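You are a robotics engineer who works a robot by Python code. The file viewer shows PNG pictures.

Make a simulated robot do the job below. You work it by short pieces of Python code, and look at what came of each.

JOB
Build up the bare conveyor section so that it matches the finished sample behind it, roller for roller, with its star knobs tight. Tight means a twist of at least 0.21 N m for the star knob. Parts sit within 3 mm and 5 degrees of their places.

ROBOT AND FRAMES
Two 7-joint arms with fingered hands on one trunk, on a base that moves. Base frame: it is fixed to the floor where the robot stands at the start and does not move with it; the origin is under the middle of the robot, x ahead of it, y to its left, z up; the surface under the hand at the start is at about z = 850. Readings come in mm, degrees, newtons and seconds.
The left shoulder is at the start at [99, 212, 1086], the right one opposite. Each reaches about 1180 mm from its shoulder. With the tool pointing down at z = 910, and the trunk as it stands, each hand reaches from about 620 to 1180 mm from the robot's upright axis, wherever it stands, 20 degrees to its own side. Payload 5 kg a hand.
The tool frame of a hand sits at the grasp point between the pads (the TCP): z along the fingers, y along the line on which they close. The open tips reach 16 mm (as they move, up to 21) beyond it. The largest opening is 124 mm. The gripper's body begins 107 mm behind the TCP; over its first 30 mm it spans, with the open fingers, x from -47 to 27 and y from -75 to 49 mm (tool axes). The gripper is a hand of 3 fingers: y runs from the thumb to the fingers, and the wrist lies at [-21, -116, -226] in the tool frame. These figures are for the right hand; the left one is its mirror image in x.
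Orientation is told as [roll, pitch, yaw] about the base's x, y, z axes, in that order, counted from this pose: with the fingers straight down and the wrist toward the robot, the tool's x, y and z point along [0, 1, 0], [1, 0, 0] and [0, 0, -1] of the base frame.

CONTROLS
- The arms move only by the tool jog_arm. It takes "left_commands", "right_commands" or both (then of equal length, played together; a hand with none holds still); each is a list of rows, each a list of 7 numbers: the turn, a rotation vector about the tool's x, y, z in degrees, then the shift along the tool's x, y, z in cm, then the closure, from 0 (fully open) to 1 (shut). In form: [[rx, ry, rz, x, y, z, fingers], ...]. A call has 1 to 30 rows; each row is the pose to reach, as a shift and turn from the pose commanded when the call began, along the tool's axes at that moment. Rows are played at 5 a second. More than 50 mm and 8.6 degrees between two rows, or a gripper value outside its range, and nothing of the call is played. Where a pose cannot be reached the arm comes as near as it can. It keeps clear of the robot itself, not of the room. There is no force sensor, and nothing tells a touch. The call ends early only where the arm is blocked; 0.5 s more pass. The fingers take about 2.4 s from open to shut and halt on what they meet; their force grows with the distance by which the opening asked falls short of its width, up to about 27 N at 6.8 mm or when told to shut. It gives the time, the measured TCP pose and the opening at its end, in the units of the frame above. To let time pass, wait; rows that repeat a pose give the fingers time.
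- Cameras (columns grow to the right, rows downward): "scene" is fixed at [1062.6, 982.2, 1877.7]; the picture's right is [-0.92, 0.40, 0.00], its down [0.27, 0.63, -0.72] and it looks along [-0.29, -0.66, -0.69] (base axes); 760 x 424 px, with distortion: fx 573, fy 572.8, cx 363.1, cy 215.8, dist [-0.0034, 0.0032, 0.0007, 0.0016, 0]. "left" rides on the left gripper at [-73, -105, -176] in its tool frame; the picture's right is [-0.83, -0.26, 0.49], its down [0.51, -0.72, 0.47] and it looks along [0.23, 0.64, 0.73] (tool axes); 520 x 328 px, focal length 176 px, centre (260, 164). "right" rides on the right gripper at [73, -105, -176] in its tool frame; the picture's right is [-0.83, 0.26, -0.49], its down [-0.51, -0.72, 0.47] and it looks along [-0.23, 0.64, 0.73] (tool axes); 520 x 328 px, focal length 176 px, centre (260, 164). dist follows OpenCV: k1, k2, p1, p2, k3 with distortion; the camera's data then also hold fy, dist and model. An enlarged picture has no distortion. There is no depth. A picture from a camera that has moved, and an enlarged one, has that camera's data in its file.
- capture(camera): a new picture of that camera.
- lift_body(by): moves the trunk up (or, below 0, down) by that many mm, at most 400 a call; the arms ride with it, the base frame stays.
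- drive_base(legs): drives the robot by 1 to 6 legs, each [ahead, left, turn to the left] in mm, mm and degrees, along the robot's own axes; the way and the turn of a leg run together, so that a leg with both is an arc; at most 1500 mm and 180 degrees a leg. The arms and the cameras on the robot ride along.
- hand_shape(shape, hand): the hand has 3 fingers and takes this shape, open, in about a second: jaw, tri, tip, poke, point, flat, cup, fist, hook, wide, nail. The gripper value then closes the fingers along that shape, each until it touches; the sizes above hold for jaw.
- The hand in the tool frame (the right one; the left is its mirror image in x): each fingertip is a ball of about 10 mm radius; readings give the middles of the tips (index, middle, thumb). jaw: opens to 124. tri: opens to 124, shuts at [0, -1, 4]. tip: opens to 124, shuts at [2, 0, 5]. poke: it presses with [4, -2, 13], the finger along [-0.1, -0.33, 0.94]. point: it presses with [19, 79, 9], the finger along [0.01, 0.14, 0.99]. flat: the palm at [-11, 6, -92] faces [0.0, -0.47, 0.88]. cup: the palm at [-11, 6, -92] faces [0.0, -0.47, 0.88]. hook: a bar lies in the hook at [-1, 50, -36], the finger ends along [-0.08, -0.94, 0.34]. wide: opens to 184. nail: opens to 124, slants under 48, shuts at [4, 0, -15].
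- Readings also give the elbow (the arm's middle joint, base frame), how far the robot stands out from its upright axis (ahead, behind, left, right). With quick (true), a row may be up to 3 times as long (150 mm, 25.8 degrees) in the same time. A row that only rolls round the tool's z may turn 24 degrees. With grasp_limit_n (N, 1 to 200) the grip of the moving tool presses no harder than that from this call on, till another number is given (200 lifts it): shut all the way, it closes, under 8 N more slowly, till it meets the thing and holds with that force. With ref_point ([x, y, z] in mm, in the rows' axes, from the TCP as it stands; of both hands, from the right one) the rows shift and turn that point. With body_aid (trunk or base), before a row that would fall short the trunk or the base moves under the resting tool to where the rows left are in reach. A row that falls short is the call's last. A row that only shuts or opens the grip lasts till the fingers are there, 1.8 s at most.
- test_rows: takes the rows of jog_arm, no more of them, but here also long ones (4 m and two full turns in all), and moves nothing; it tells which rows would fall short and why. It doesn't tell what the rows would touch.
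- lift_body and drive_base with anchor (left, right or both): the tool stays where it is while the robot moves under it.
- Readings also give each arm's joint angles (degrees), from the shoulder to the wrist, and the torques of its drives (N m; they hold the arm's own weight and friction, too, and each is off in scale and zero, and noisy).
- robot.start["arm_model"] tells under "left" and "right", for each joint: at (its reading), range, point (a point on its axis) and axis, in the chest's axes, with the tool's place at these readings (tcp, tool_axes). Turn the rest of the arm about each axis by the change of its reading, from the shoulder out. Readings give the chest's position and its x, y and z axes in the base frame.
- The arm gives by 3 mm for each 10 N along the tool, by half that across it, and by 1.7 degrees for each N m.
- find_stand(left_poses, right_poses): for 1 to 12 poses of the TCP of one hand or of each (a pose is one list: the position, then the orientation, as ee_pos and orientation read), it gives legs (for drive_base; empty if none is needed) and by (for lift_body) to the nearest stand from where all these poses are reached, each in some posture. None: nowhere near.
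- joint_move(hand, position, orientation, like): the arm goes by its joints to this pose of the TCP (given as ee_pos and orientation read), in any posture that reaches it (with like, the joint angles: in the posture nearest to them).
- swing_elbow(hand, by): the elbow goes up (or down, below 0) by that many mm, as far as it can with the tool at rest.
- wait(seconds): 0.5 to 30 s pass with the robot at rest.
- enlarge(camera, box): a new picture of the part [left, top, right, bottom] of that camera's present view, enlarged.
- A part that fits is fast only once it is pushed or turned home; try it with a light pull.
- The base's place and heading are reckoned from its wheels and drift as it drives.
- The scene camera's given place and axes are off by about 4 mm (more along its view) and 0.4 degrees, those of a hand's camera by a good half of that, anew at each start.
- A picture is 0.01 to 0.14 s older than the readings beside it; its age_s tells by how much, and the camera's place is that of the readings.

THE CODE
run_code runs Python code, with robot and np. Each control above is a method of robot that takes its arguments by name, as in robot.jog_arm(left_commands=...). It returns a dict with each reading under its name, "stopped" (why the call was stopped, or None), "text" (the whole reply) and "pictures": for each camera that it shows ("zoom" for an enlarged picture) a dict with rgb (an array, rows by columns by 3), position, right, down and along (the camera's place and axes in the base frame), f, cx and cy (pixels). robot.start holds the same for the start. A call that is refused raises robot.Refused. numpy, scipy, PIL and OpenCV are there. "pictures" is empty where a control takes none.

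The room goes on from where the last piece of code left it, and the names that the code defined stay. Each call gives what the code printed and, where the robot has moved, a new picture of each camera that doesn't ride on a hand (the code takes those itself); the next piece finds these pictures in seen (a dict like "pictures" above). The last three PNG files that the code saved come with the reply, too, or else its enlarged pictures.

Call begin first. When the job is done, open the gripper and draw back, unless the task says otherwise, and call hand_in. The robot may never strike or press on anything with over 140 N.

Request:
begin()

```text
The code runs in /workdir/runs/start0.
clock: 0.0
left_ee_pos: [623.9, 411.3, 1190.1]
left_orientation: [0.0, 0.0, 0.0]
left_finger_gap: 123.6
left_shape: jaw
left_fingertips: [[-8.7, 70.3, 3.7], [16.2, 71.1, 4.6], [-0.5, -72.0, 2.1]]
left_joint angles: [111.4, 62.3, -22.3, 112.8, 76.1, -115.2, 34.0]
left_joint torques: [25.77, 6.93, 12.79, -1.79, -0.7, 1.12, 0.27]
left_elbow: [332.1, 628.8, 1059.8]
right_ee_pos: [721.6, -204.1, 1108.7]
right_orientation: [0.1, 0.0, 0.0]
right_finger_gap: 123.6
right_shape: jaw
right_fingertips: [[8.9, 71.2, 4.0], [-17.1, 72.1, 5.2], [-1.2, -71.8, 2.3]]
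right_joint angles: [119.4, 46.8, -47.7, 113.6, -114.0, 107.0, -127.8]
right_joint torques: [34.47, 2.63, 16.35, -1.54, -0.82, -0.91, 0.2]
right_elbow: [445.5, -543.4, 1069.7]
trunk travel left (down, up): [-275.0, 288.0]
robot x, y, heading: [2.2, 0.6, 0.1]
stands out: [818.0, 297.0, 724.0, 637.0]
chest position: [83.1, 0.5, 1097.6]
chest axes: [[0.8074, 0.0, -0.59], [0.0, 1.0, 0.0], [0.59, 0.0, 0.8074]]
at 0 s; pictures: scene
```

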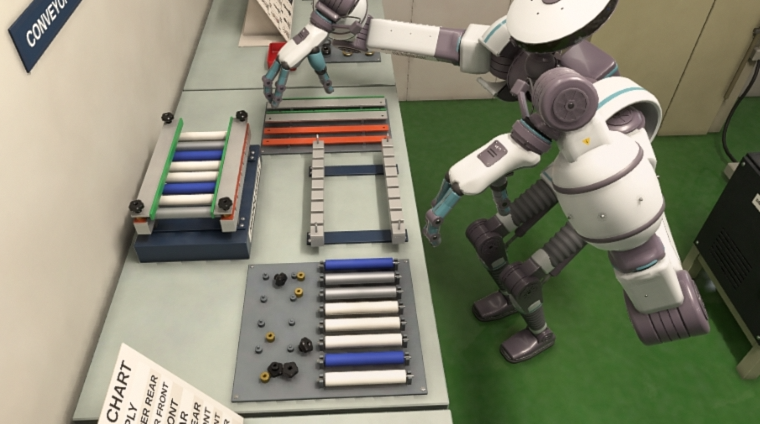

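```python
from PIL import Image
import cv2
def save(p,name):
    Image.fromarray(p['rgb']).save(name)
print(robot.start.keys())
print(robot.start['text'])
for k,v in robot.start['pictures']['scene'].items():
    if k!='rgb': print(k,v)
r=robot.enlarge(camera='scene',box=[110,95,290,275]); save(r['pictures']['zoom'],'a.png')
print(r['pictures']['zoom']['rgb'].shape)
r=robot.enlarge(camera='scene',box=[250,80,430,260]); save(r['pictures']['zoom'],'b.png')
r=robot.enlarge(camera='scene',box=[225,245,435,415]); save(r['pictures']['zoom'],'c.png')
```

```text
dict_keys(['stopped', 'text', 'clock', 'left_ee_pos', 'left_orientation', 'left_finger_gap', 'left_shape', 'left_fingertips', 'left_joint angles', 'left_joint torques', 'left_elbow', 'right_ee_pos', 'right_orientation', 'right_finger_gap', 'right_shape', 'right_fingertips', 'right_joint angles', 'right_joint torques', 'right_elbow', 'trunk travel left (down, up)', 'robot x, y, heading', 'stands out', 'chest position', 'chest axes', 'pictures', 'arm_model'])
clock: 0.0
left_ee_pos: [623.9, 411.3, 1190.1]
left_orientation: [0.0, 0.0, 0.0]
left_finger_gap: 123.6
left_shape: jaw
left_fingertips: [[-8.7, 70.3, 3.7], [16.2, 71.1, 4.6], [-0.5, -72.0, 2.1]]
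left_joint angles: [111.4, 62.3, -22.3, 112.8, 76.1, -115.2, 34.0]
left_joint torques: [25.77, 6.93, 12.79, -1.79, -0.7, 1.12, 0.27]
left_elbow: [332.1, 628.8, 1059.8]
right_ee_pos: [721.6, -204.1, 1108.7]
right_orientation: [0.1, 0.0, 0.0]
right_finger_gap: 123.6
right_shape: jaw
right_fingertips: [[8.9, 71.2, 4.0], [-17.1, 72.1, 5.2], [-1.2, -71.8, 2.3]]
right_joint angles: [119.4, 46.8, -47.7, 113.6, -114.0, 107.0, -127.8]
right_joint torques: [34.47, 2.63, 16.35, -1.54, -0.82, -0.91, 0.2]
right_elbow: [445.5, -543.4, 1069.7]
trunk travel left (down, up): [-275.0, 288.0]
robot x, y, heading: [2.2, 0.6, 0.1]
stands out: [818.0, 297.0, 724.0, 637.0]
chest position: [83.1, 0.5, 1097.6]
chest axes: [[0.8074, 0.0, -0.59], [0.0, 1.0, 0.0], [0.59, 0.0, 0.8074]]
position [1062.6  982.2 1877.7]
right [-0.9184  0.3955  0.    ]
down [ 0.2734  0.6347 -0.7228]
along [-0.2859 -0.6638 -0.6911]
f 573.0
cx 363.1
cy 215.8
fy 572.8
dist [-0.0034  0.0032  0.0007  0.0016  0.    ]
model radial
age_s 0.116
(422, 760, 3)
at 0 s; pictures: a.png, b.png, c.png
```

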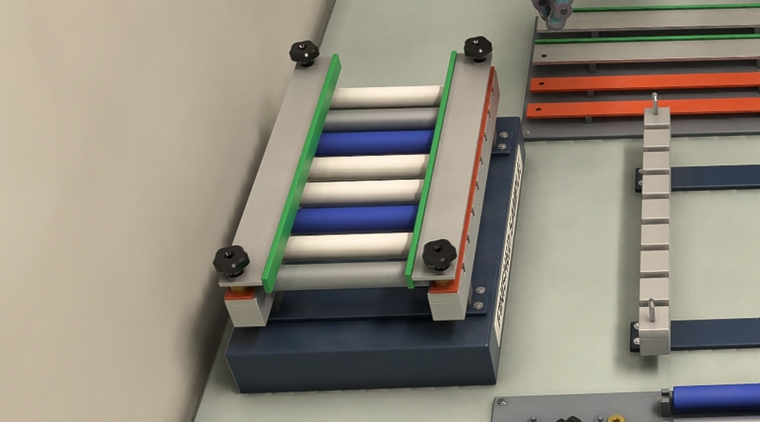

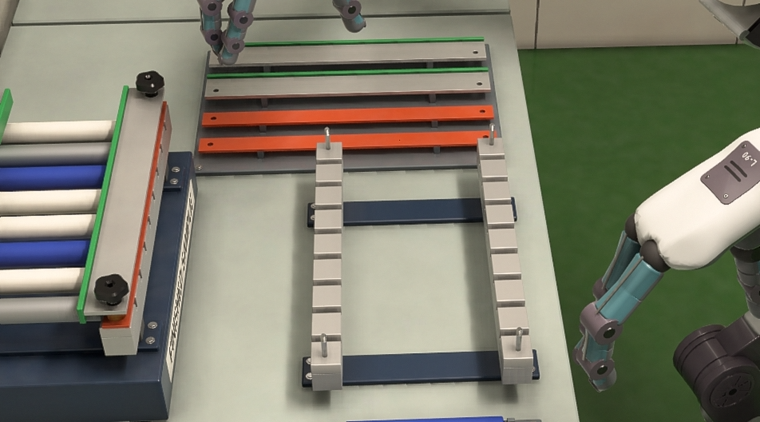

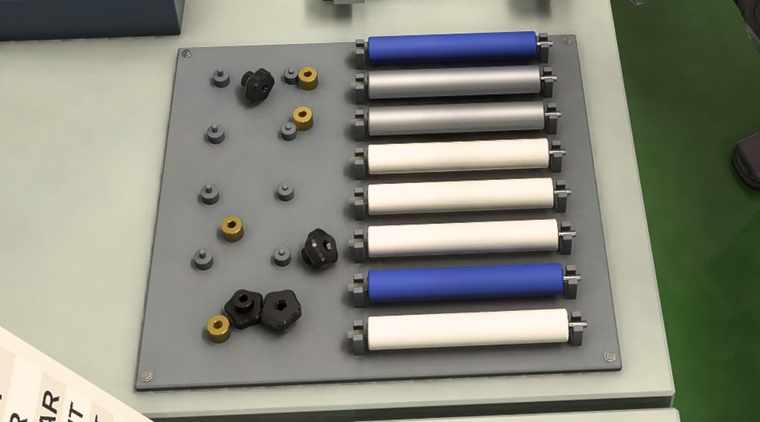

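```python
r=robot.enlarge(camera='scene',box=[120,180,250,252]); save(r['pictures']['zoom'],'a.png')
r=robot.enlarge(camera='scene',box=[150,100,280,172]); save(r['pictures']['zoom'],'b.png')
r=robot.enlarge(camera='scene',box=[220,265,346,390]); save(r['pictures']['zoom'],'c.png')
print({k:v for k,v in r['pictures']['zoom'].items() if k!='rgb'})
print(robot.start['arm_model'])
```

```text
{'position': array([1062.6,  982.2, 1877.7]), 'right': array([-0.9184,  0.3955,  0.    ]), 'down': array([ 0.2734,  0.6347, -0.7228]), 'along': array([-0.2859, -0.6638, -0.6911]), 'f': 1930.3, 'cx': 650.2, 'cy': -166.0, 'age_s': 0.116}
{'left': {'at': [111.39, 62.31, -22.34, 112.76, 76.08, -115.17, 33.96], 'range': [[-66.0, 170.0], [-23.0, 147.0], [-147.0, 147.0], [2.0, 144.0], [-164.0, 164.0], [-115.0, 115.0], [-172.0, 172.0]], 'point': [[20.0, 127.9, 0.0], [20.0, 211.7, 0.0], [82.1, 338.8, 24.3], [226.1, 629.0, 116.4], [213.3, 584.4, 254.6], [156.4, 432.7, 507.4], [209.1, 432.7, 491.5]], 'axis': [[0.0, -1.0, 0.0], [-0.3647, 0.0, 0.9311], [-0.4327, -0.8855, -0.1695], [0.9012, -0.4298, -0.0552], [0.1895, 0.5054, -0.8418], [-0.1615, -0.8296, -0.5345], [-0.9571, -0.0002, 0.2896]], 'slides': [False, False, False, False, False, False, False], 'tcp': [383.0, 411.4, 393.7], 'tool_axes': [[-0.0003, 1.0, -0.0002], [0.8073, 0.0004, 0.5901], [0.5901, 0.0, -0.8073]]}, 'right': {'at': [119.45, 46.79, -47.74, 113.56, -113.97, 107.03, -127.8], 'range': [[-66.0, 170.0], [-23.0, 147.0], [-147.0, 147.0], [2.0, 144.0], [-164.0, 164.0], [-115.0, 115.0], [-172.0, 172.0]], 'point': [[20.0, -128.0, 0.0], [20.0, -211.7, 0.0], [105.6, -316.3, 48.3], [310.2, -542.2, 191.6], [316.2, -452.2, 306.1], [283.0, -225.2, 499.9], [335.6, -225.2, 483.9]], 'axis': [[0.0, -1.0, 0.0], [0.4916, 0.0, -0.8708], [0.5962, -0.7289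, 0.3366], [-0.7907, -0.4604, 0.4036], [-0.1106, 0.7558, 0.6454], [-0.229, 0.6125, -0.7566], [0.9571, 0.0, -0.2897]], 'slides': [False, False, False, False, False, False, False], 'tcp': [509.5, -203.9, 386.1], 'tool_axes': [[-0.0001, 1.0, -0.0004], [0.8074, 0.0004, 0.59], [0.59, -0.0003, -0.8074]]}}
at 0 s; pictures: a.png, b.png, c.png
```

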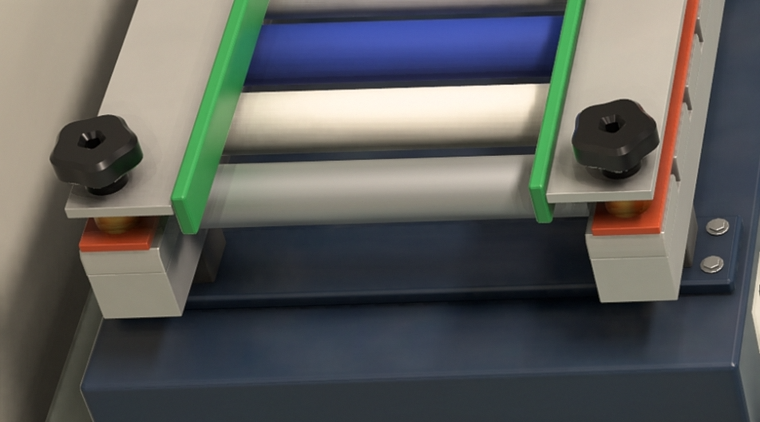

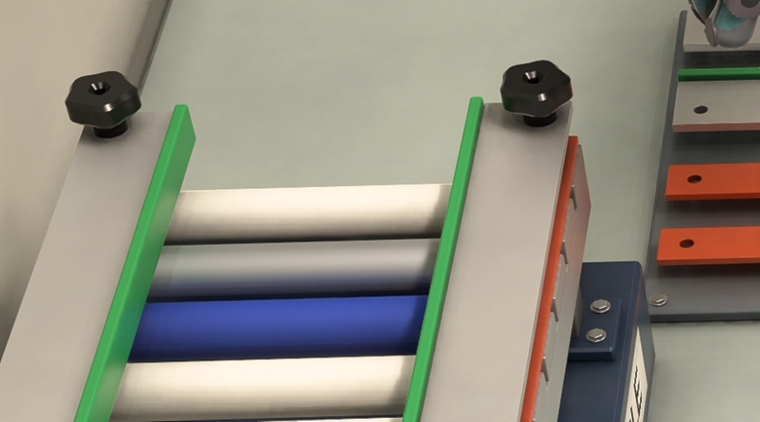

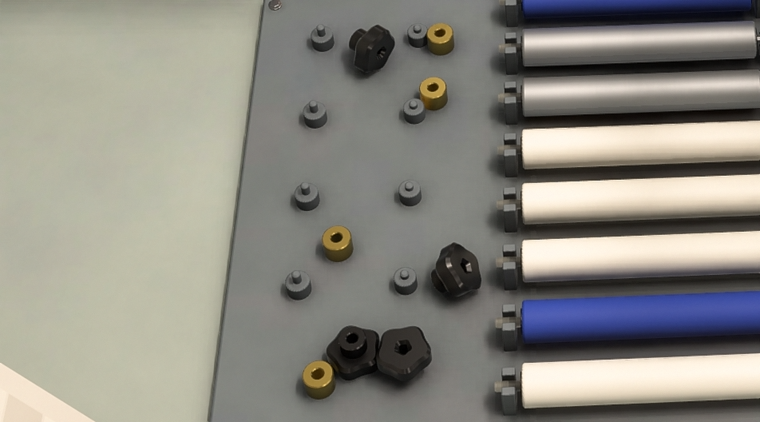

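```python
r=robot.capture(camera='left'); save(r['pictures']['left'],'a.png');print({k:v for k,v in r['pictures']['left'].items() if k!='rgb'})
r=robot.capture(camera='right'); save(r['pictures']['right'],'b.png');print({k:v for k,v in r['pictures']['right'].items() if k!='rgb'})
r=robot.enlarge(camera='scene',box=[200,0,400,110]); save(r['pictures']['zoom'],'c.png')
```

```text
{'position': array([ 519. ,  338.4, 1366.3]), 'right': array([-0.2615, -0.8309, -0.491 ]), 'down': array([-0.722 ,  0.5061, -0.4719]), 'along': array([ 0.6406,  0.2312, -0.7323]), 'f': 175.7, 'cx': 260.0, 'cy': 164.0, 'age_s': 0.088}
{'position': array([ 616.6, -132.4, 1285.9]), 'right': array([ 0.2623, -0.8304,  0.4916]), 'down': array([-0.721 , -0.5073, -0.472 ]), 'along': array([ 0.6413, -0.2307, -0.7318]), 'f': 175.7, 'cx': 260.0, 'cy': 164.0, 'age_s': 0.105}
at 0 s; pictures: a.png, b.png, c.png
```

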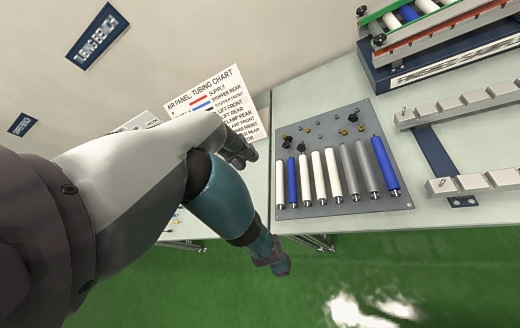

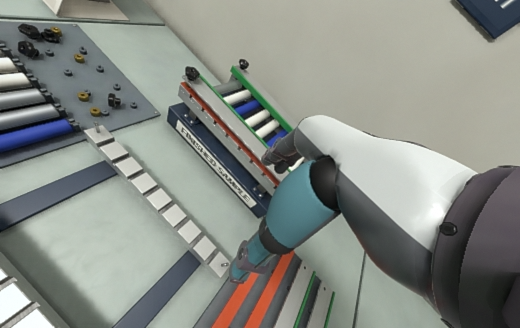

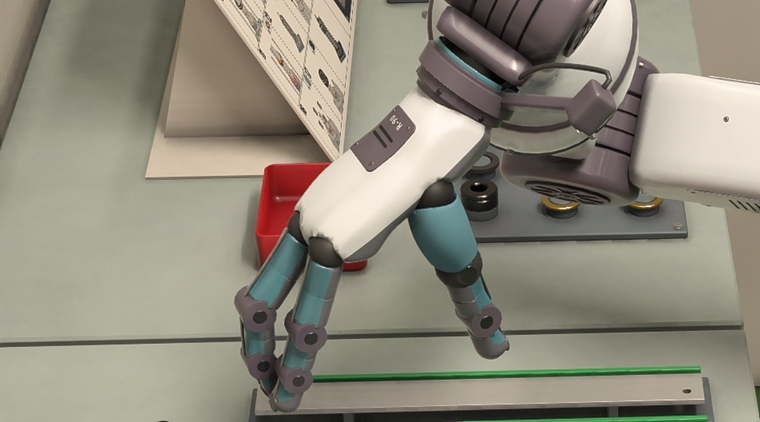

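```python
import os,pickle,time
from scipy.spatial.transform import Rotation as Rot
from scipy.optimize import least_squares
np.set_printoptions(precision=1,suppress=True,linewidth=160)
R0=np.array([[0,1,0],[1,0,0],[0,0,-1.]]).T
def ori2R(o): return Rot.from_euler('xyz',o,degrees=True).as_matrix()@R0
def R2ori(R): return Rot.from_matrix(R@R0.T).as_euler('xyz',degrees=True)
def ray(p,u,v):
    fx=p['f'];fy=p.get('fy',fx)
    x=(u-p['cx'])/fx;y=(v-p['cy'])/fy
    if 'dist' in p:
        K=np.array([[fx,0,p['cx']],[0,fy,p['cy']],[0,0,1.]])
        x,y=cv2.undistortPoints(np.array([[[u,v]]],float),K,np.array(p['dist'],float))[0,0]
    d=np.array(p['right'])*x+np.array(p['down'])*y+np.array(p['along'])
    return np.array(p['position'],float),d/np.linalg.norm(d)
def onz(p,u,v,z):
    o,d=ray(p,u,v); return o+d*(z-o[2])/d[2]
def proj(p,X):
    X=np.asarray(X,float)-np.array(p['position'])
    c=np.stack([X@np.array(p['right']),X@np.array(p['down']),X@np.array(p['along'])],-1)
    return np.stack([p['cx']+p['f']*c[...,0]/c[...,2],p['cy']+p.get('fy',p['f'])*c[...,1]/c[...,2]],-1)
def tri(obs):
    A=np.zeros((3,3));b=np.zeros(3)
    for p,u,v in obs:
        o,d=ray(p,u,v);M=np.eye(3)-np.outer(d,d);A+=M;b+=M@o
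    X=np.linalg.solve(A,b)
    return X,[np.linalg.norm(np.cross(X-ray(p,u,v)[0],ray(p,u,v)[1])) for p,u,v in obs]
S=robot.start['pictures']['scene']
for n,(u,v,z) in dict(stud_far_L=(316,228,910),stud_near_L=(400,225,910),stud_far_R=(318,138,910),stud_near_R=(389,137,910),
  tray1=(248,264,855),tray2=(411,260,855),tray3=(427,393,855),tray4=(233,399,855),
  rtray1=(262,152,855),rtray2=(393,150,855),rtray3=(387,97,855),rtray4=(268,99,855),
  ped1=(140,262,850),ped2=(250,257,850),edge1=(450,420,850),edge2=(398,90,850)).items():
    print(n,onz(S,u,v,z))
```

```text
stud_far_L [782.4  47.  910. ]
stud_near_L [593.5 117.2 910. ]
stud_far_R [ 653.4 -293.   910. ]
stud_near_R [ 465.6 -217.1  910. ]
tray1 [956.2  43.9 855. ]
tray2 [594.9 185.5 855. ]
tray3 [723.1 508.5 855. ]
tray4 [1074.2  371.6  855. ]
rtray1 [ 804.4 -365.4  855. ]
rtray2 [ 448.3 -222.2  855. ]
rtray3 [ 342.7 -490.1  855. ]
rtray4 [ 706.9 -634.4  855. ]
ped1 [1192.3  -69.5  850. ]
ped2 [945.4  19.3 850. ]
edge1 [707.8 572.8 850. ]
edge2 [ 286.7 -522.2  850. ]
at 0 s; pictures: none, as the robot has not moved
```

```python
th=np.radians(-21); U=np.array([np.cos(th),np.sin(th),0]);V=np.array([-np.sin(th),np.cos(th),0])
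def uv(X): return np.array([X@U,X@V,X[2]])
r=robot.enlarge(camera='scene',box=[460,120,760,424]); save(r['pictures']['zoom'],'a.png')
for n,(u,v,z) in dict(a=(693,268,0),b=(748,378,0),c=(700,240,100),w1=(410,100,0),w2=(740,135,0),foot=(505,355,0),foot2=(480,315,0)).items():
    X=onz(S,u,v,z);print(n,X,uv(X))
r=robot.enlarge(camera='right',box=[140,60,320,240]); save(r['pictures']['zoom'],'b.png')
r=robot.enlarge(camera='left',box=[260,90,420,230]); save(r['pictures']['zoom'],'c.png')
```

```text
a [-894.5   41.9    0. ] [-850.1 -281.5    0. ]
b [-665.5  521.4    0. ] [-808.1  248.3    0. ]
c [-941.4  -16.1  100. ] [-873.2 -352.4  100. ]
w1 [ -371.9 -1635.9     0. ] [  239.1 -1660.6     0. ]
w2 [-1893.6  -592.1     0. ] [-1555.6 -1231.4     0. ]
foot [94.8 89.6  0. ] [ 56.4 117.6   0. ]
foot2 [  83.1 -106.9    0. ] [115.9 -70.    0. ]
at 0 s; pictures: a.png, b.png, c.png
```

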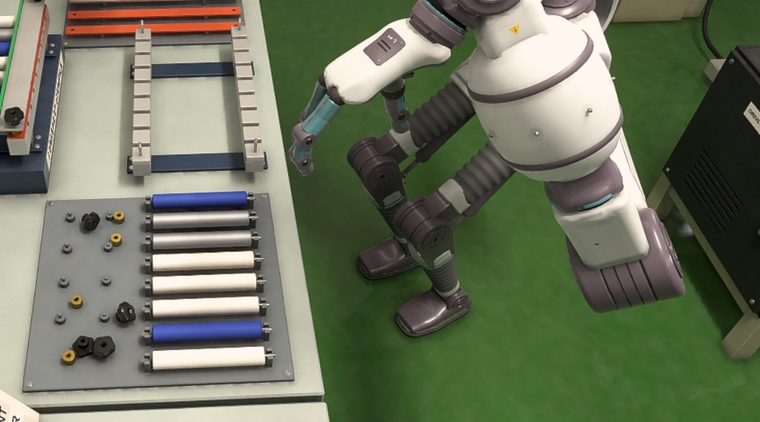

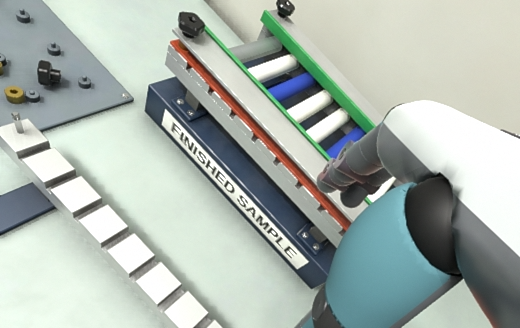

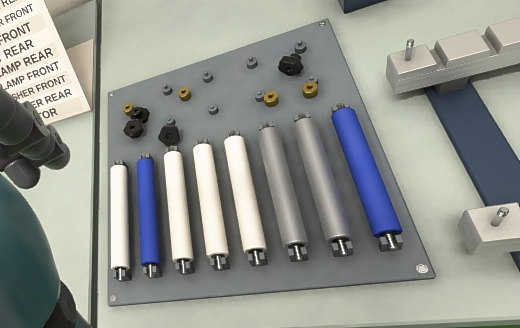

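```python
AM=robot.start['arm_model']
def rotm(a,ang):
    a=np.asarray(a,float);a=a/np.linalg.norm(a)
    K=np.array([[0,-a[2],a[1]],[a[2],0,-a[0]],[-a[1],a[0],0]]);t=np.radians(ang)
    return np.eye(3)+np.sin(t)*K+(1-np.cos(t))*K@K
def fk_chest(h,q,full=False):
    m=AM[h];R=np.eye(3);t=np.zeros(3);pts=[];axs=[]
    for i in range(7):
        p=np.array(m['point'][i]);a=np.array(m['axis'][i])
        pts.append(R@p+t);axs.append(R@a)
        Ri=rotm(a,q[i]-m['at'][i]);t=R@(p-Ri@p)+t;R=R@Ri
    P=R@np.array(m['tcp'])+t;Rt=R@np.array(m['tool_axes']).T
    return (P,Rt,np.array(pts),np.array(axs)) if full else (P,Rt)
def ik(h,P,R,C,CR,q0,iters=60,marg=3):
    Pc=CR.T@(np.asarray(P)-C);Rc=CR.T@R
    rg=np.array(AM[h]['range']);lo=rg[:,0]+marg;hi=rg[:,1]-marg
    q=np.clip(np.array(q0,float),lo,hi)
    for it in range(iters):
        p,r,pts,axs=fk_chest(h,q,True)
        e=np.r_[(Pc-p)/300,Rot.from_matrix(Rc@r.T).as_rotvec()]
        if np.linalg.norm(e)<2e-3: return q,True
        J=np.vstack([np.cross(axs,p-pts).T/300,axs.T])
        w=np.ones(7)
        for k in range(3):
            Jw=J*w
            dq=w*(Jw.T@np.linalg.solve(Jw@Jw.T+1e-3*np.eye(6),e))
            bad=((q<=lo+1e-6)&(dq<0))|((q>=hi-1e-6)&(dq>0))
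            if not bad.any():break
            w[bad]=0
        dq=np.degrees(dq);m=np.abs(dq).max()
        if m>20:dq*=20/m
        q=np.clip(q+dq,lo,hi)
    return q,False
C0=np.array(robot.start['chest position']);CR0=np.array(robot.start['chest axes']).T
for h in('left','right'):
    P,R=fk_chest(h,robot.start[h+'_joint angles']);print(CR0@P+C0,R2ori(CR0@R))
def yawrange(h,P,C=C0,CR=CR0):
    q0,ok=ik(h,P,ori2R([0,0,0]),C,CR,robot.start[h+'_joint angles'],200)
    y0=0
    if not ok:
        for y0 in (30,-30,60,-60,90,-90):
            q0,ok=ik(h,P,ori2R([0,0,y0]),C,CR,robot.start[h+'_joint angles'],200)
            if ok:break
        else: return None
    out=[]
    for s in(-1,1):
        q=q0;y=y0
        while abs(y)<270:
            q2,ok=ik(h,P,ori2R([0,0,y+s*10]),C,CR,q)
            if not ok:break
            q=q2;y+=s*10
        out.append(y)
    return out
t=time.time()
for x in (500,600,700,800,900,1000):
    print(x,[(y,yawrange('left',[x,y,900])) for y in(-200,0,200,400,600)])
print(time.time()-t)
```

```text
[ 624.3  411.7 1189.8] [-0. -0.  0.]
[ 722.2 -203.4 1108.6] [ 0. -0.  0.]
500 [(-200, [-270, 60]), (0, [30, 60]), (200, [-250, -60]), (400, [-210, -20]), (600, [-120, 170])]
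600 [(-200, [-250, 90]), (0, [-250, 80]), (200, [-240, 90]), (400, [-210, 110]), (600, [-160, 100])]
700 [(-200, [-230, 100]), (0, [-230, 110]), (200, [-220, 110]), (400, [-200, 130]), (600, [-170, 160])]
800 [(-200, [-170, 100]), (0, [-210, 120]), (200, [-200, 130]), (400, [-180, 140]), (600, [-120, 160])]
900 [(-200, [-110, 70]), (0, [-140, 120]), (200, [-150, 140]), (400, [-120, 150]), (600, [-60, 130])]
1000 [(-200, [-60, 30]), (0, [-80, 80]), (200, [-80, 100]), (400, [-60, 100]), (600, [-20, 90])]
10.62825608253479
at 0 s; pictures: none, as the robot has not moved
```

```python
r=robot.drive_base(legs=[[-42,260,0],[0,0,-21]])
print(r['text'])
```

```text
clock: 4.2
left_ee_pos: [691.0, 428.8, 1190.0]
left_orientation: [0.0, 0.0, -20.8]
left_finger_gap: 123.8
left_shape: jaw
left_fingertips: [[-8.7, 70.3, 3.7], [16.2, 71.1, 4.6], [-0.5, -72.0, 2.1]]
left_joint angles: [111.4, 62.3, -22.4, 112.7, 76.1, -115.2, 33.9]
left_joint torques: [25.68, 6.91, 12.74, -1.26, -0.62, 1.2, 0.32]
left_elbow: [496.9, 735.7, 1058.5]
right_ee_pos: [561.8, -181.1, 1110.2]
right_orientation: [-0.1, -0.1, -20.8]
right_finger_gap: 123.9
right_shape: jaw
right_fingertips: [[8.9, 71.2, 4.0], [-17.1, 72.1, 5.2], [-1.2, -71.8, 2.3]]
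right_joint angles: [119.4, 46.8, -47.7, 113.6, -114.0, 107.0, -127.8]
right_joint torques: [34.45, 2.44, 16.39, -2.28, -0.98, -0.81, 0.31]
right_elbow: [183.6, -398.7, 1071.5]
trunk travel left (down, up): [-275.0, 288.0]
robot x, y, heading: [-40.5, 265.8, -20.7]
stands out: [817.0, 297.0, 725.0, 636.0]
chest position: [37.7, 235.4, 1098.4]
chest axes: [[0.7545, -0.2876, -0.5899], [0.3557, 0.9346, -0.0008], [0.5516, -0.2092, 0.8075]]
at 4 s; pictures: scene
```

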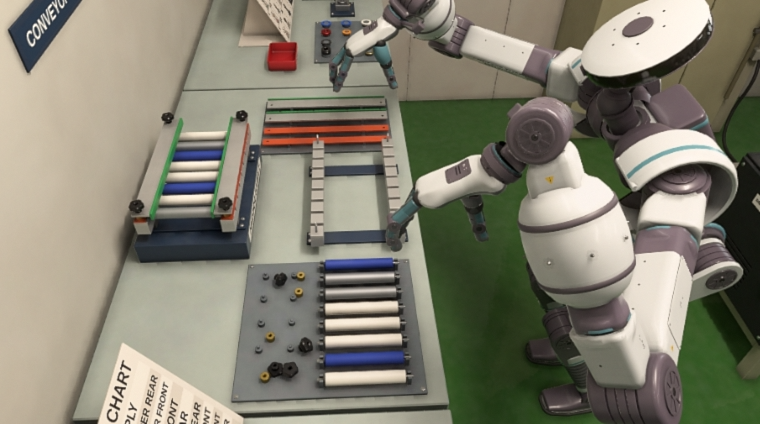

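```python
W=np.array([U,V,[0,0,1.]])   # base->W
st=dict(r)
def upd(r):
    for k,v in r.items():
        if k not in('pictures',): st[k]=v
    return r
def pose(h): return W@np.array(st[h+'_ee_pos']), W@ori2R(st[h+'_orientation'])
def chest(): return W@np.array(st['chest position']), W@np.array(st['chest axes']).T
cmd={h:pose(h) for h in('left','right')}; grip={'left':0.,'right':0.}
def sync(h=None):
    for k in([h] if h else ['left','right']): cmd[k]=pose(k)
def toW(p):
    q=dict(p)
    for k in('position','right','down','along'): q[k]=W@np.array(p[k],float)
    return q
def show(h):
    P,R=pose(h);print(h,'P',P,'ori',R2ori(R),'gap',st[h+'_finger_gap'],'q',st[h+'_joint angles'],'t',st['clock'])
def asR(o): 
    o=np.asarray(o,float)
    return o if o.shape==(3,3) else ori2R(o)
def interp(P0,Ra,P1,Rb,step,ang):
    rv=Rot.from_matrix(Ra.T@Rb).as_rotvec()
    n=int(max(1,np.ceil(np.linalg.norm(P1-P0)/step-1e-6),np.ceil(np.degrees(np.linalg.norm(rv))/ang-1e-6)))
    return [(P0+(P1-P0)*k/n,Ra@Rot.from_rotvec(rv*k/n).as_matrix()) for k in range(1,n+1)]
def mkrows(h,poses):
    Pc,Rc=cmd[h]
    return [[*map(float,np.degrees(Rot.from_matrix(Rc.T@R).as_rotvec())),*map(float,Rc.T@(P-Pc)/10),float(g)] for P,R,g in poses]
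class Stop(Exception):pass
def play(h,poses,strict=True,**kw):
    for i in range(0,len(poses),30):
        ch=poses[i:i+30]
        r=upd(robot.jog_arm(**{h+'_commands':mkrows(h,ch)},**kw))
        cmd[h]=(ch[-1][0].copy(),ch[-1][1].copy());grip[h]=ch[-1][2]
        if r['stopped']:
            print('STOPPED',r['stopped']);print(r['text'][:600]);sync(h);show(h)
            if strict: raise Stop(r['stopped'])
            return r
    return r
def path(h,wps,step=35,ang=7):
    P0,Ra=cmd[h];out=[];g=grip[h]
    for w in wps:
        P1=P0 if w[0] is None else np.array(w[0],float)
        Rb=Ra if len(w)<2 or w[1] is None else asR(w[1])
        if len(w)>2 and w[2] is not None: g=w[2]
        out+=[(P,R,g) for P,R in interp(P0,Ra,P1,Rb,step,ang)]
        P0,Ra=P1,Rb
    return out
def move(h,P=None,o=None,g=None,step=35,ang=7,strict=True,**kw):
    return play(h,path(h,[(P,o,g)],step,ang),strict,**kw)
def moves(h,wps,step=35,ang=7,strict=True,**kw):
    return play(h,path(h,wps,step,ang),strict,**kw)
def test(h,wps):
    ps=path(h,wps,4000,170)
    r=robot.test_rows(**{h+'_commands':mkrows(h,ps)});print(r['text'])
PIC={}
def cap(cam,name=None,fn=None,scale=2):
    r=robot.capture(camera=cam);p=toW(r['pictures'][cam]);p['cam']=cam
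    if cam!='scene':p['tool']=pose(cam)
    if name:PIC[name]=p
    if fn: Image.fromarray(p['rgb']).resize((p['rgb'].shape[1]*scale,p['rgb'].shape[0]*scale),Image.BICUBIC).save(fn)
    return p
def zoom(cam,box,name=None,fn=None,scale=1):
    r=robot.enlarge(camera=cam,box=[int(round(b)) for b in box]);p=toW(r['pictures']['zoom']);p['cam']=cam
    if cam!='scene':p['tool']=pose(cam)
    if name:PIC[name]=p
    if fn: Image.fromarray(p['rgb']).resize((int(p['rgb'].shape[1]*scale),int(p['rgb'].shape[0]*scale)),Image.BICUBIC).save(fn)
    return p
SW=toW(S)
show('left');show('right');print(chest())
test('left',[([640,560,1080],[0,0,0]),([640,560,1080],[0,0,-90])])
move('left',[660,600,1060],[0,0,0]);show('left');print(chest())
cap('left','L1','a.png')
```

```text
left P [ 491.4  648.  1190. ] ori [0.  0.  0.2] gap 123.8 q [111.4, 62.3, -22.4, 112.7, 76.1, -115.2, 33.9] t 4.2
right P [ 589.4   32.3 1110.2] ori [-0.1 -0.1  0.2] gap 123.9 q [119.4, 46.8, -47.7, 113.6, -114.0, 107.0, -127.8] t 4.2
(array([ -49.2,  233.3, 1098.4]), array([[ 0.8, -0. ,  0.6],
       [ 0. ,  1. ,  0. ],
       [-0.6, -0. ,  0.8]]))
every row is in reach
left fingertips at the last pose, as now bent (base frame): [[763.0, 229.0, 1076.0], [786.0, 220.0, 1075.0], [823.0, 359.0, 1078.0]]
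left P [ 660.5  598.9 1056.2] ori [0.  0.  0.1] gap 123.8 q [110.3, 56.6, -42.9, 102.0, 64.3, -94.6, 32.8] t 6.4
(array([ -49.3,  232.7, 1097.3]), array([[ 0.8, -0. ,  0.6],
       [ 0. ,  1. ,  0. ],
       [-0.6,  0. ,  0.8]]))
at 6 s; pictures: scene, a.png
```

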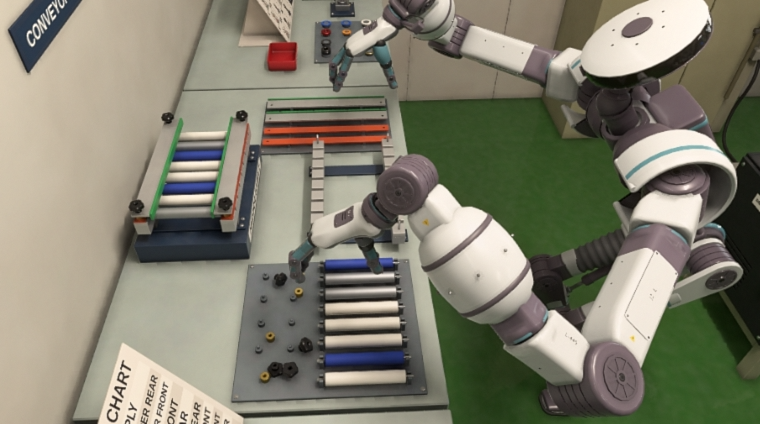

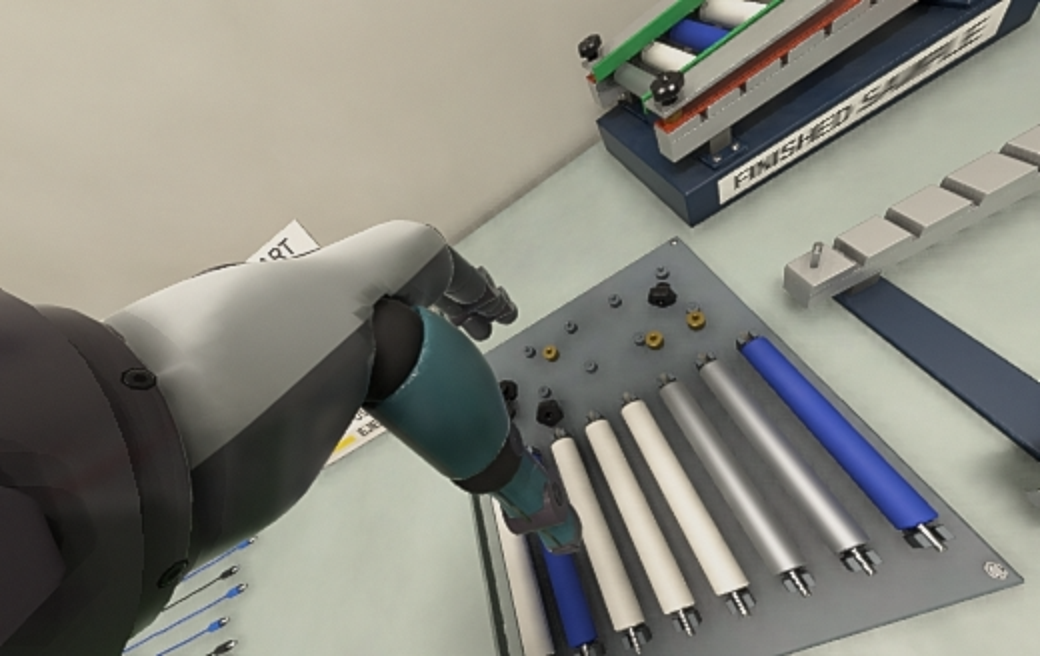

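```python
r=upd(robot.wait(seconds=1));show('left')
def campose(cam):
    if cam=='scene': return SW
    P,R=pose(cam);s=-1 if cam=='left' else 1
    return dict(position=P+R@CAMT[cam]['position'],right=R@CAMT[cam]['right'],down=R@CAMT[cam]['down'],along=R@CAMT[cam]['along'],f=175.7,cx=260.,cy=164.)
CAMT={}
for h in('left','right'):
    p=cap(h);P,R=pose(h)
    CAMT[h]=dict(position=R.T@(p['position']-P),right=R.T@p['right'],down=R.T@p['down'],along=R.T@p['along'])
    print(h,{k:np.round(v,4).tolist() for k,v in CAMT[h].items()})
def mosaic(cam,n=3,name=None,box=None):
    w,hh=(760,424) if cam=='scene' else (520,328)
    l,t,r_,b=box or (0,0,w,hh)
    bw,bh=w/n,hh/n
    nx=int(np.ceil((r_-l)/(bw*0.96)-0.05));ny=int(np.ceil((b-t)/(bh*0.96)-0.05))
    out=[]
    for y in np.linspace(t,max(t,b-bh),ny):
        for x in np.linspace(l,max(l,r_-bw),nx):
            out.append(zoom(cam,[x,y,x+bw,y+bh]))
    if name:PIC[name]=out
    return out
def sample(ps,X):
    if isinstance(ps,dict):ps=[ps]
    img=np.zeros(X.shape[:2]+(3,),np.uint8);best=np.full(X.shape[:2],-1.)
    for p in ps:
        q=proj(p,X).astype(np.float32)+PIXOFF;H,Wd=p['rgb'].shape[:2]
        m=np.minimum(np.minimum(q[...,0],Wd-1-q[...,0]),np.minimum(q[...,1],H-1-q[...,1]))
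        m[((X-p['position'])@p['along'])<1]=-5
        sel=(m>best)&(m>=0)
        if sel.any():
            im=cv2.remap(p['rgb'],q[...,0],q[...,1],cv2.INTER_CUBIC);img[sel]=im[sel];best[sel]=m[sel]
    return img
PIXOFF=np.float32(0.0)
def ortho(ps,z,xr,yr,res=0.5,fn=None,gridstep=20,marks=()):
    # picture up = +x, picture left = +y
    xs=np.arange(xr[1],xr[0],-res);ys=np.arange(yr[1],yr[0],-res)
    X=np.stack([*np.meshgrid(xs,ys,indexing='ij'),np.full((len(xs),len(ys)),float(z))],-1)
    img=sample(ps,X)
    if gridstep:
        for x in np.arange(np.ceil(xr[0]/gridstep)*gridstep,xr[1],gridstep):
            i=int(round((xr[1]-x)/res));cv2.line(img,(0,i),(8,i),(255,0,0),1);cv2.putText(img,'%d'%x,(9,i+4),0,0.35,(255,0,0),1)
            for y in np.arange(np.ceil(yr[0]/gridstep)*gridstep,yr[1],gridstep):
                j=int(round((yr[1]-y)/res));cv2.drawMarker(img,(j,i),(255,0,0),cv2.MARKER_CROSS,3,1)
        for y in np.arange(np.ceil(yr[0]/gridstep)*gridstep,yr[1],gridstep):
            j=int(round((yr[1]-y)/res));cv2.line(img,(j,0),(j,8),(255,0,0),1);cv2.putText(img,'%d'%y,(j-12,20),0,0.35,(255,0,0),1)
    for m in marks:
        c=(int(round((yr[1]-m[1])/res*16)),int(round((xr[1]-m[0])/res*16)))
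        cv2.circle(img,c,int((m[2] if len(m)>2 else 1)/res*16),(0,255,255),1,cv2.LINE_AA,4)
    if fn:Image.fromarray(img).save(fn)
    return img
t=time.time()
m=mosaic('left',4,'L1m',(220,0,520,328));print(len(m),time.time()-t,{k:v for k,v in m[0].items() if k not in('rgb',)})
ortho(m,855,(460,900),(280,760),0.5,'a.png')
ms=mosaic('scene',5,'S1m',(100,80,440,424))
ortho(ms,855,(460,900),(280,760),0.5,'b.png');
```

```text
left P [ 660.6  599.9 1056.7] ori [0.  0.  0.1] gap 123.8 q [110.3, 56.6, -42.8, 102.0, 64.3, -94.6, 32.7] t 7.4
left {'position': [-74.5191, -106.8462, -177.1], 'right': [-0.8308, -0.2602, 0.4921], 'down': [0.5057, -0.7224, 0.4716], 'along': [0.2328, 0.6406, 0.7317]}
right {'position': [71.1149, -104.4651, -176.507], 'right': [-0.8317, 0.263, -0.489], 'down': [-0.5056, -0.7226, 0.4714], 'along': [-0.2294, 0.6393, 0.7339]}
15 8.551939249038696 {'position': array([ 553.9,  525.2, 1233.8]), 'right': array([-0.3, -0.8, -0.5]), 'down': array([-0.7,  0.5, -0.5]), 'along': array([ 0.6,  0.2, -0.7]), 'f': 702.6, 'cx': 160.0, 'cy': 656.0, 'age_s': 0.097, 'cam': 'left', 'tool': (array([ 660.6,  599.9, 1056.7]), array([[-0.,  1.,  0.],
       [ 1.,  0.,  0.],
       [ 0.,  0., -1.]]))}
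at 7 s; pictures: scene, a.png, b.png
```

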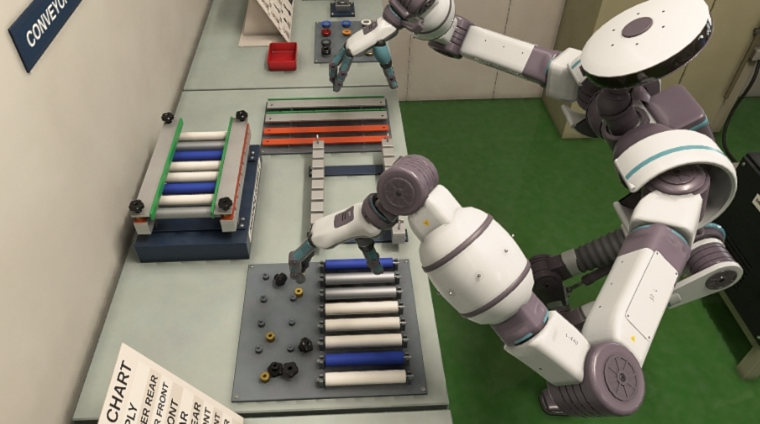

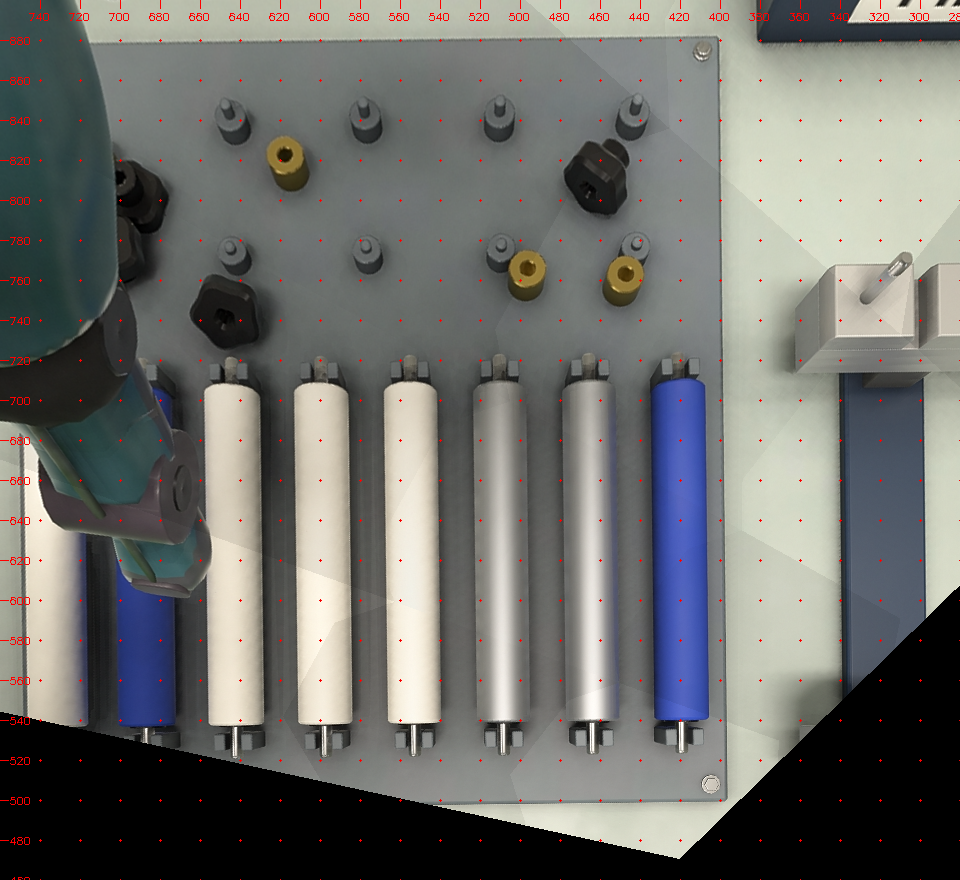

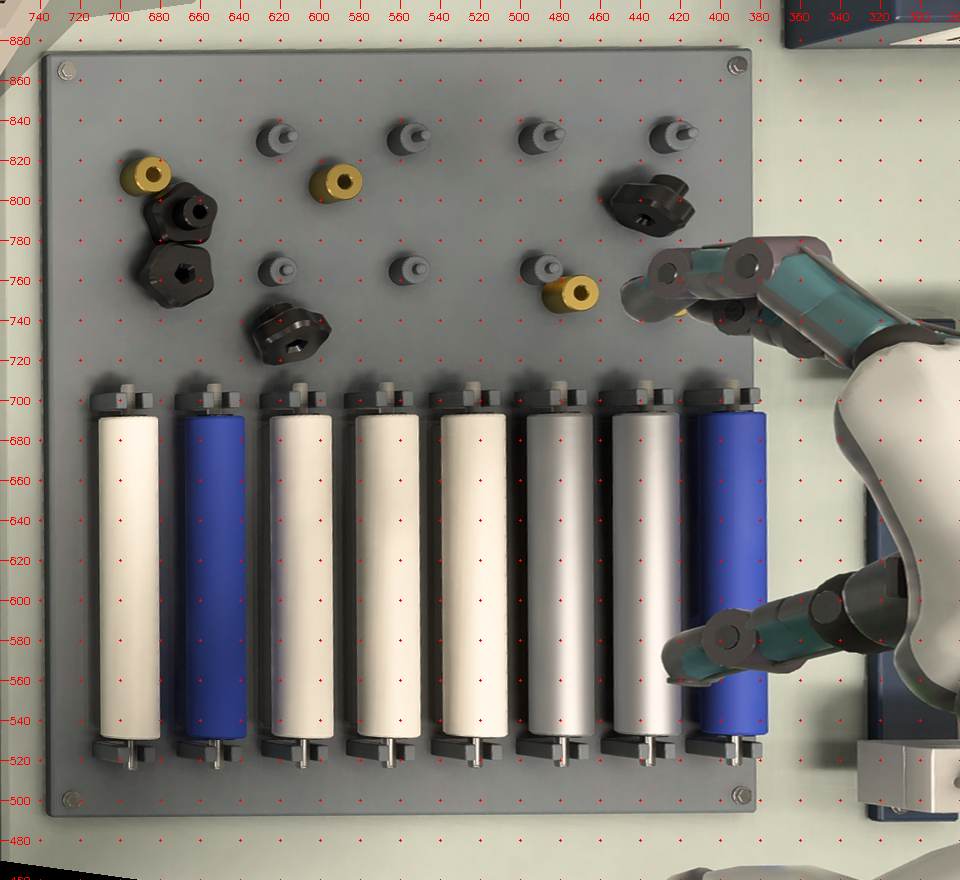

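```python
r=robot.capture(camera='left');print(r.keys());print(r['text'])
np.set_printoptions(precision=2)
def rep(h):
    p=cap(h);P,R=pose(h)
    Rc=np.array([p['right'],p['down'],p['along']]).T
    C,CR=chest();Pf,Rf=fk_chest(h,st[h+'_joint angles'])
    print('cmd',cmd[h][0],'meas-cmd',P-cmd[h][0],'rot',np.degrees(Rot.from_matrix(R@cmd[h][1].T).as_rotvec()),'camT',R.T@(p['position']-P),'camcmd',cmd[h][1].T@(p['position']-cmd[h][0]),Rot.from_matrix(R.T@Rc).as_rotvec(degrees=True),'fk',CR@Pf+C-P)
rep('left')
for P in([660,600,1070],[660,600,1060],[660,600,1070],[660,600,1060],[670,600,1060],[660,600,1060]):
    move('left',P);rep('left')
    upd(robot.wait(seconds=1));rep('left')
```

```text
dict_keys(['stopped', 'text', 'taken', 'pictures'])
taken
cmd [ 660.  600. 1060.] meas-cmd [ 0.6  -0.12 -3.3 ] rot [0.  0.  0.1] camT [ -74.52 -106.85 -177.1 ] camcmd [ -74.82 -106.12 -173.8 ] [ -31.84  -48.85 -144.27] fk [-0.56 -0.99  1.27]
cmd [ 660.  600. 1070.] meas-cmd [ 0.81 -1.22 -2.5 ] rot [0.  0.  0.2] camT [ -73.58 -106.41 -176.7 ] camcmd [ -75.17 -105.34 -174.2 ] [ -31.75  -48.82 -144.1 ] fk [-0.85 -0.32  1.33]
cmd [ 660.  600. 1070.] meas-cmd [ 0.94 -1.27 -2.5 ] rot [0.  0.  0.1] camT [ -73.62 -106.44 -176.6 ] camcmd [ -75.08 -105.38 -174.1 ] [ -31.78  -48.88 -144.16] fk [-0.84 -0.14  0.3 ]
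cmd [ 660.  600. 1060.] meas-cmd [ 1.56 -1.79 -0.4 ] rot [0.  0.  0.1] camT [ -72.17 -106.03 -175.6 ] camcmd [ -74.14 -104.34 -175.2 ] [ -31.9   -48.9  -144.18] fk [-0.36  1.36 -0.39]
cmd [ 660.  600. 1060.] meas-cmd [ 1.37 -1.86 -0.3 ] rot [0.  0.  0.1] camT [ -72.14 -105.94 -175.7 ] camcmd [ -74.18 -104.44 -175.4 ] [ -31.91  -48.88 -144.2 ] fk [-0.16  1.29 -0.49]
cmd [ 660.  600. 1070.] meas-cmd [-0.35 -1.55 -1.2 ] rot [0.  0.  0.2] camT [ -72.68 -106.85 -176.4 ] camcmd [ -74.61 -106.95 -175.2 ] [ -31.82  -49.   -144.15] fk [-0.39  0.86 -0.8 ]
cmd [ 660.  600. 1070.] meas-cmd [ 0.22 -0.8  -0.9 ] rot [0.  0.  0.1] camT [ -74.1  -106.04 -178.  ] camcmd [ -75.09 -105.69 -177.1 ] [ -31.73  -48.81 -144.28] fk [-0.46  0.55 -0.39]
cmd [ 660.  600. 1060.] meas-cmd [-0.39 -1.46 -1.  ] rot [0.  0.  0.1] camT [ -73.03 -103.78 -176.5 ] camcmd [ -74.67 -104.04 -175.5 ] [ -31.7   -48.82 -144.12] fk [ 0.79 -0.59  0.17]
cmd [ 660.  600. 1060.] meas-cmd [-0.52 -1.4  -0.6 ] rot [0.  0.  0.1] camT [ -73.12 -103.74 -176.4 ] camcmd [ -74.7  -104.13 -175.8 ] [ -31.72  -48.8  -144.15] fk [ 0.75 -0.81  0.01]
cmd [ 670.  600. 1060.] meas-cmd [ 0.83 -0.26 -2.  ] rot [-0.   0.1  0.1] camT [ -72.85 -107.26 -177.51] camcmd [ -73.29 -105.99 -175.7 ] [ -31.7   -48.83 -144.15] fk [-0.64 -1.4   2.11]
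cmd [ 670.  600. 1060.] meas-cmd [ 0.79 -0.71 -2.3 ] rot [0.  0.  0.1] camT [ -72.86 -107.27 -177.5 ] camcmd [ -73.75 -106.35 -175.2 ] [ -31.7   -48.83 -144.15] fk [-0.37 -0.59  1.78]
cmd [ 660.  600. 1060.] meas-cmd [-0.91 -1.77  0.2 ] rot [-0.1 -0.2  0.3] camT [ -73.07 -106.8  -176.65] camcmd [ -75.1  -107.94 -176.6 ] [ -31.81  -48.76 -144.05] fk [-0.1   1.14  0.12]
cmd [ 660.  600. 1060.] meas-cmd [ 0.22 -1.66 -0.4 ] rot [-0.1  0.1  0.2] camT [ -73.21 -106.33 -176.99] camcmd [ -74.93 -105.54 -176.9 ] [ -32.01  -48.95 -144.05] fk [-0.32  0.87 -0.19]
at 17 s; pictures: scene
```

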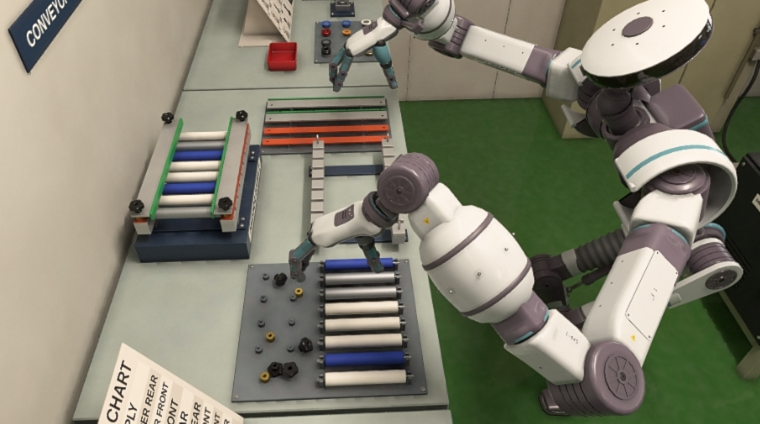

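```python
def look(cam,X,k=6,name=None,fn=None,scale=1):
    p=campose(cam);w,hh=(760,424) if cam=='scene' else (520,328)
    u,v=proj(p,X);bw,bh=int(np.ceil(w/k)),int(np.ceil(hh/k))
    l=int(np.clip(round(u-bw/2),0,w-bw));t=int(np.clip(round(v-bh/2),0,hh-bh))
    return zoom(cam,[l,t,l+bw,t+bh],name,fn,scale)
for h,s in(('left',-1),('right',1)): CAMT[h]['position']=np.array([73.*s,-105,-176])
def upright(p,X,half=40,res=0.2,aspect=1.5):
    # virtual camera looking at X with world-up upright
    ps=p if isinstance(p,list) else [p]
    o=ps[0]['position'];X=np.array(X,float);d=X-o;d/=np.linalg.norm(d)
    rt=np.cross(d,[0,0,1.]);rt/=np.linalg.norm(rt);dn=np.cross(d,rt)
    a=np.arange(-half*aspect,half*aspect,res);b=np.arange(-half,half,res)
    G=X+a[None,:,None]*rt+b[:,None,None]*dn
    return sample(ps,G)
def tile(imgs,fn,cols=2):
    H=max(i.shape[0] for i in imgs);Wd=max(i.shape[1] for i in imgs);rows=(len(imgs)+cols-1)//cols
    T=np.zeros((rows*(H+2),cols*(Wd+2),3),np.uint8)
    for k,i in enumerate(imgs): T[(k//cols)*(H+2):(k//cols)*(H+2)+i.shape[0],(k%cols)*(Wd+2):(k%cols)*(Wd+2)+i.shape[1]]=i
    Image.fromarray(T).save(fn)
VIEWS={}
def view(name,cam,n=4,box=None):
    upd(robot.wait(seconds=0.5))
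    box=box or {'left':(200,0,520,328),'right':(0,0,320,328),'scene':(100,80,440,424)}[cam]
    m=mosaic(cam,n,None,box)
    v=dict(cam=cam,pics=m)
    if cam!='scene':
        C,CR=chest();Pf,Rf=fk_chest(cam,st[cam+'_joint angles'])
        v.update(tool=pose(cam),fk=(CR@Pf+C,CR@Rf),cmd=cmd[cam])
    VIEWS[name]=v;return m
move('left',[740,600,960],[0,0,0]);m=view('La','left');ortho(m,870,(460,900),(280,760),0.5,'a.png')
move('left',[640,470,980],[0,0,-70]);m=view('Lb','left');ortho(m,870,(460,900),(280,760),0.5,'b.png');show('left')
move('left',[700,600,970],[0,0,60]);m=view('Lc','left');ortho(m,870,(460,900),(280,760),0.5,'c.png');show('left')
```

```text
left P [639.18 469.01 979.2 ] ori [ -0.1   0.4 -70.1] gap 123.8 q [104.8, 47.7, -42.9, 94.0, 95.3, -89.2, -28.4] t 21.9
left P [699.83 598.13 970.5 ] ori [-0.1  0.1 59.8] gap 123.8 q [116.7, 48.1, -62.8, 96.0, 45.6, -115.4, 89.3] t 26.6
at 27 s; pictures: scene, a.png, b.png, c.png
```

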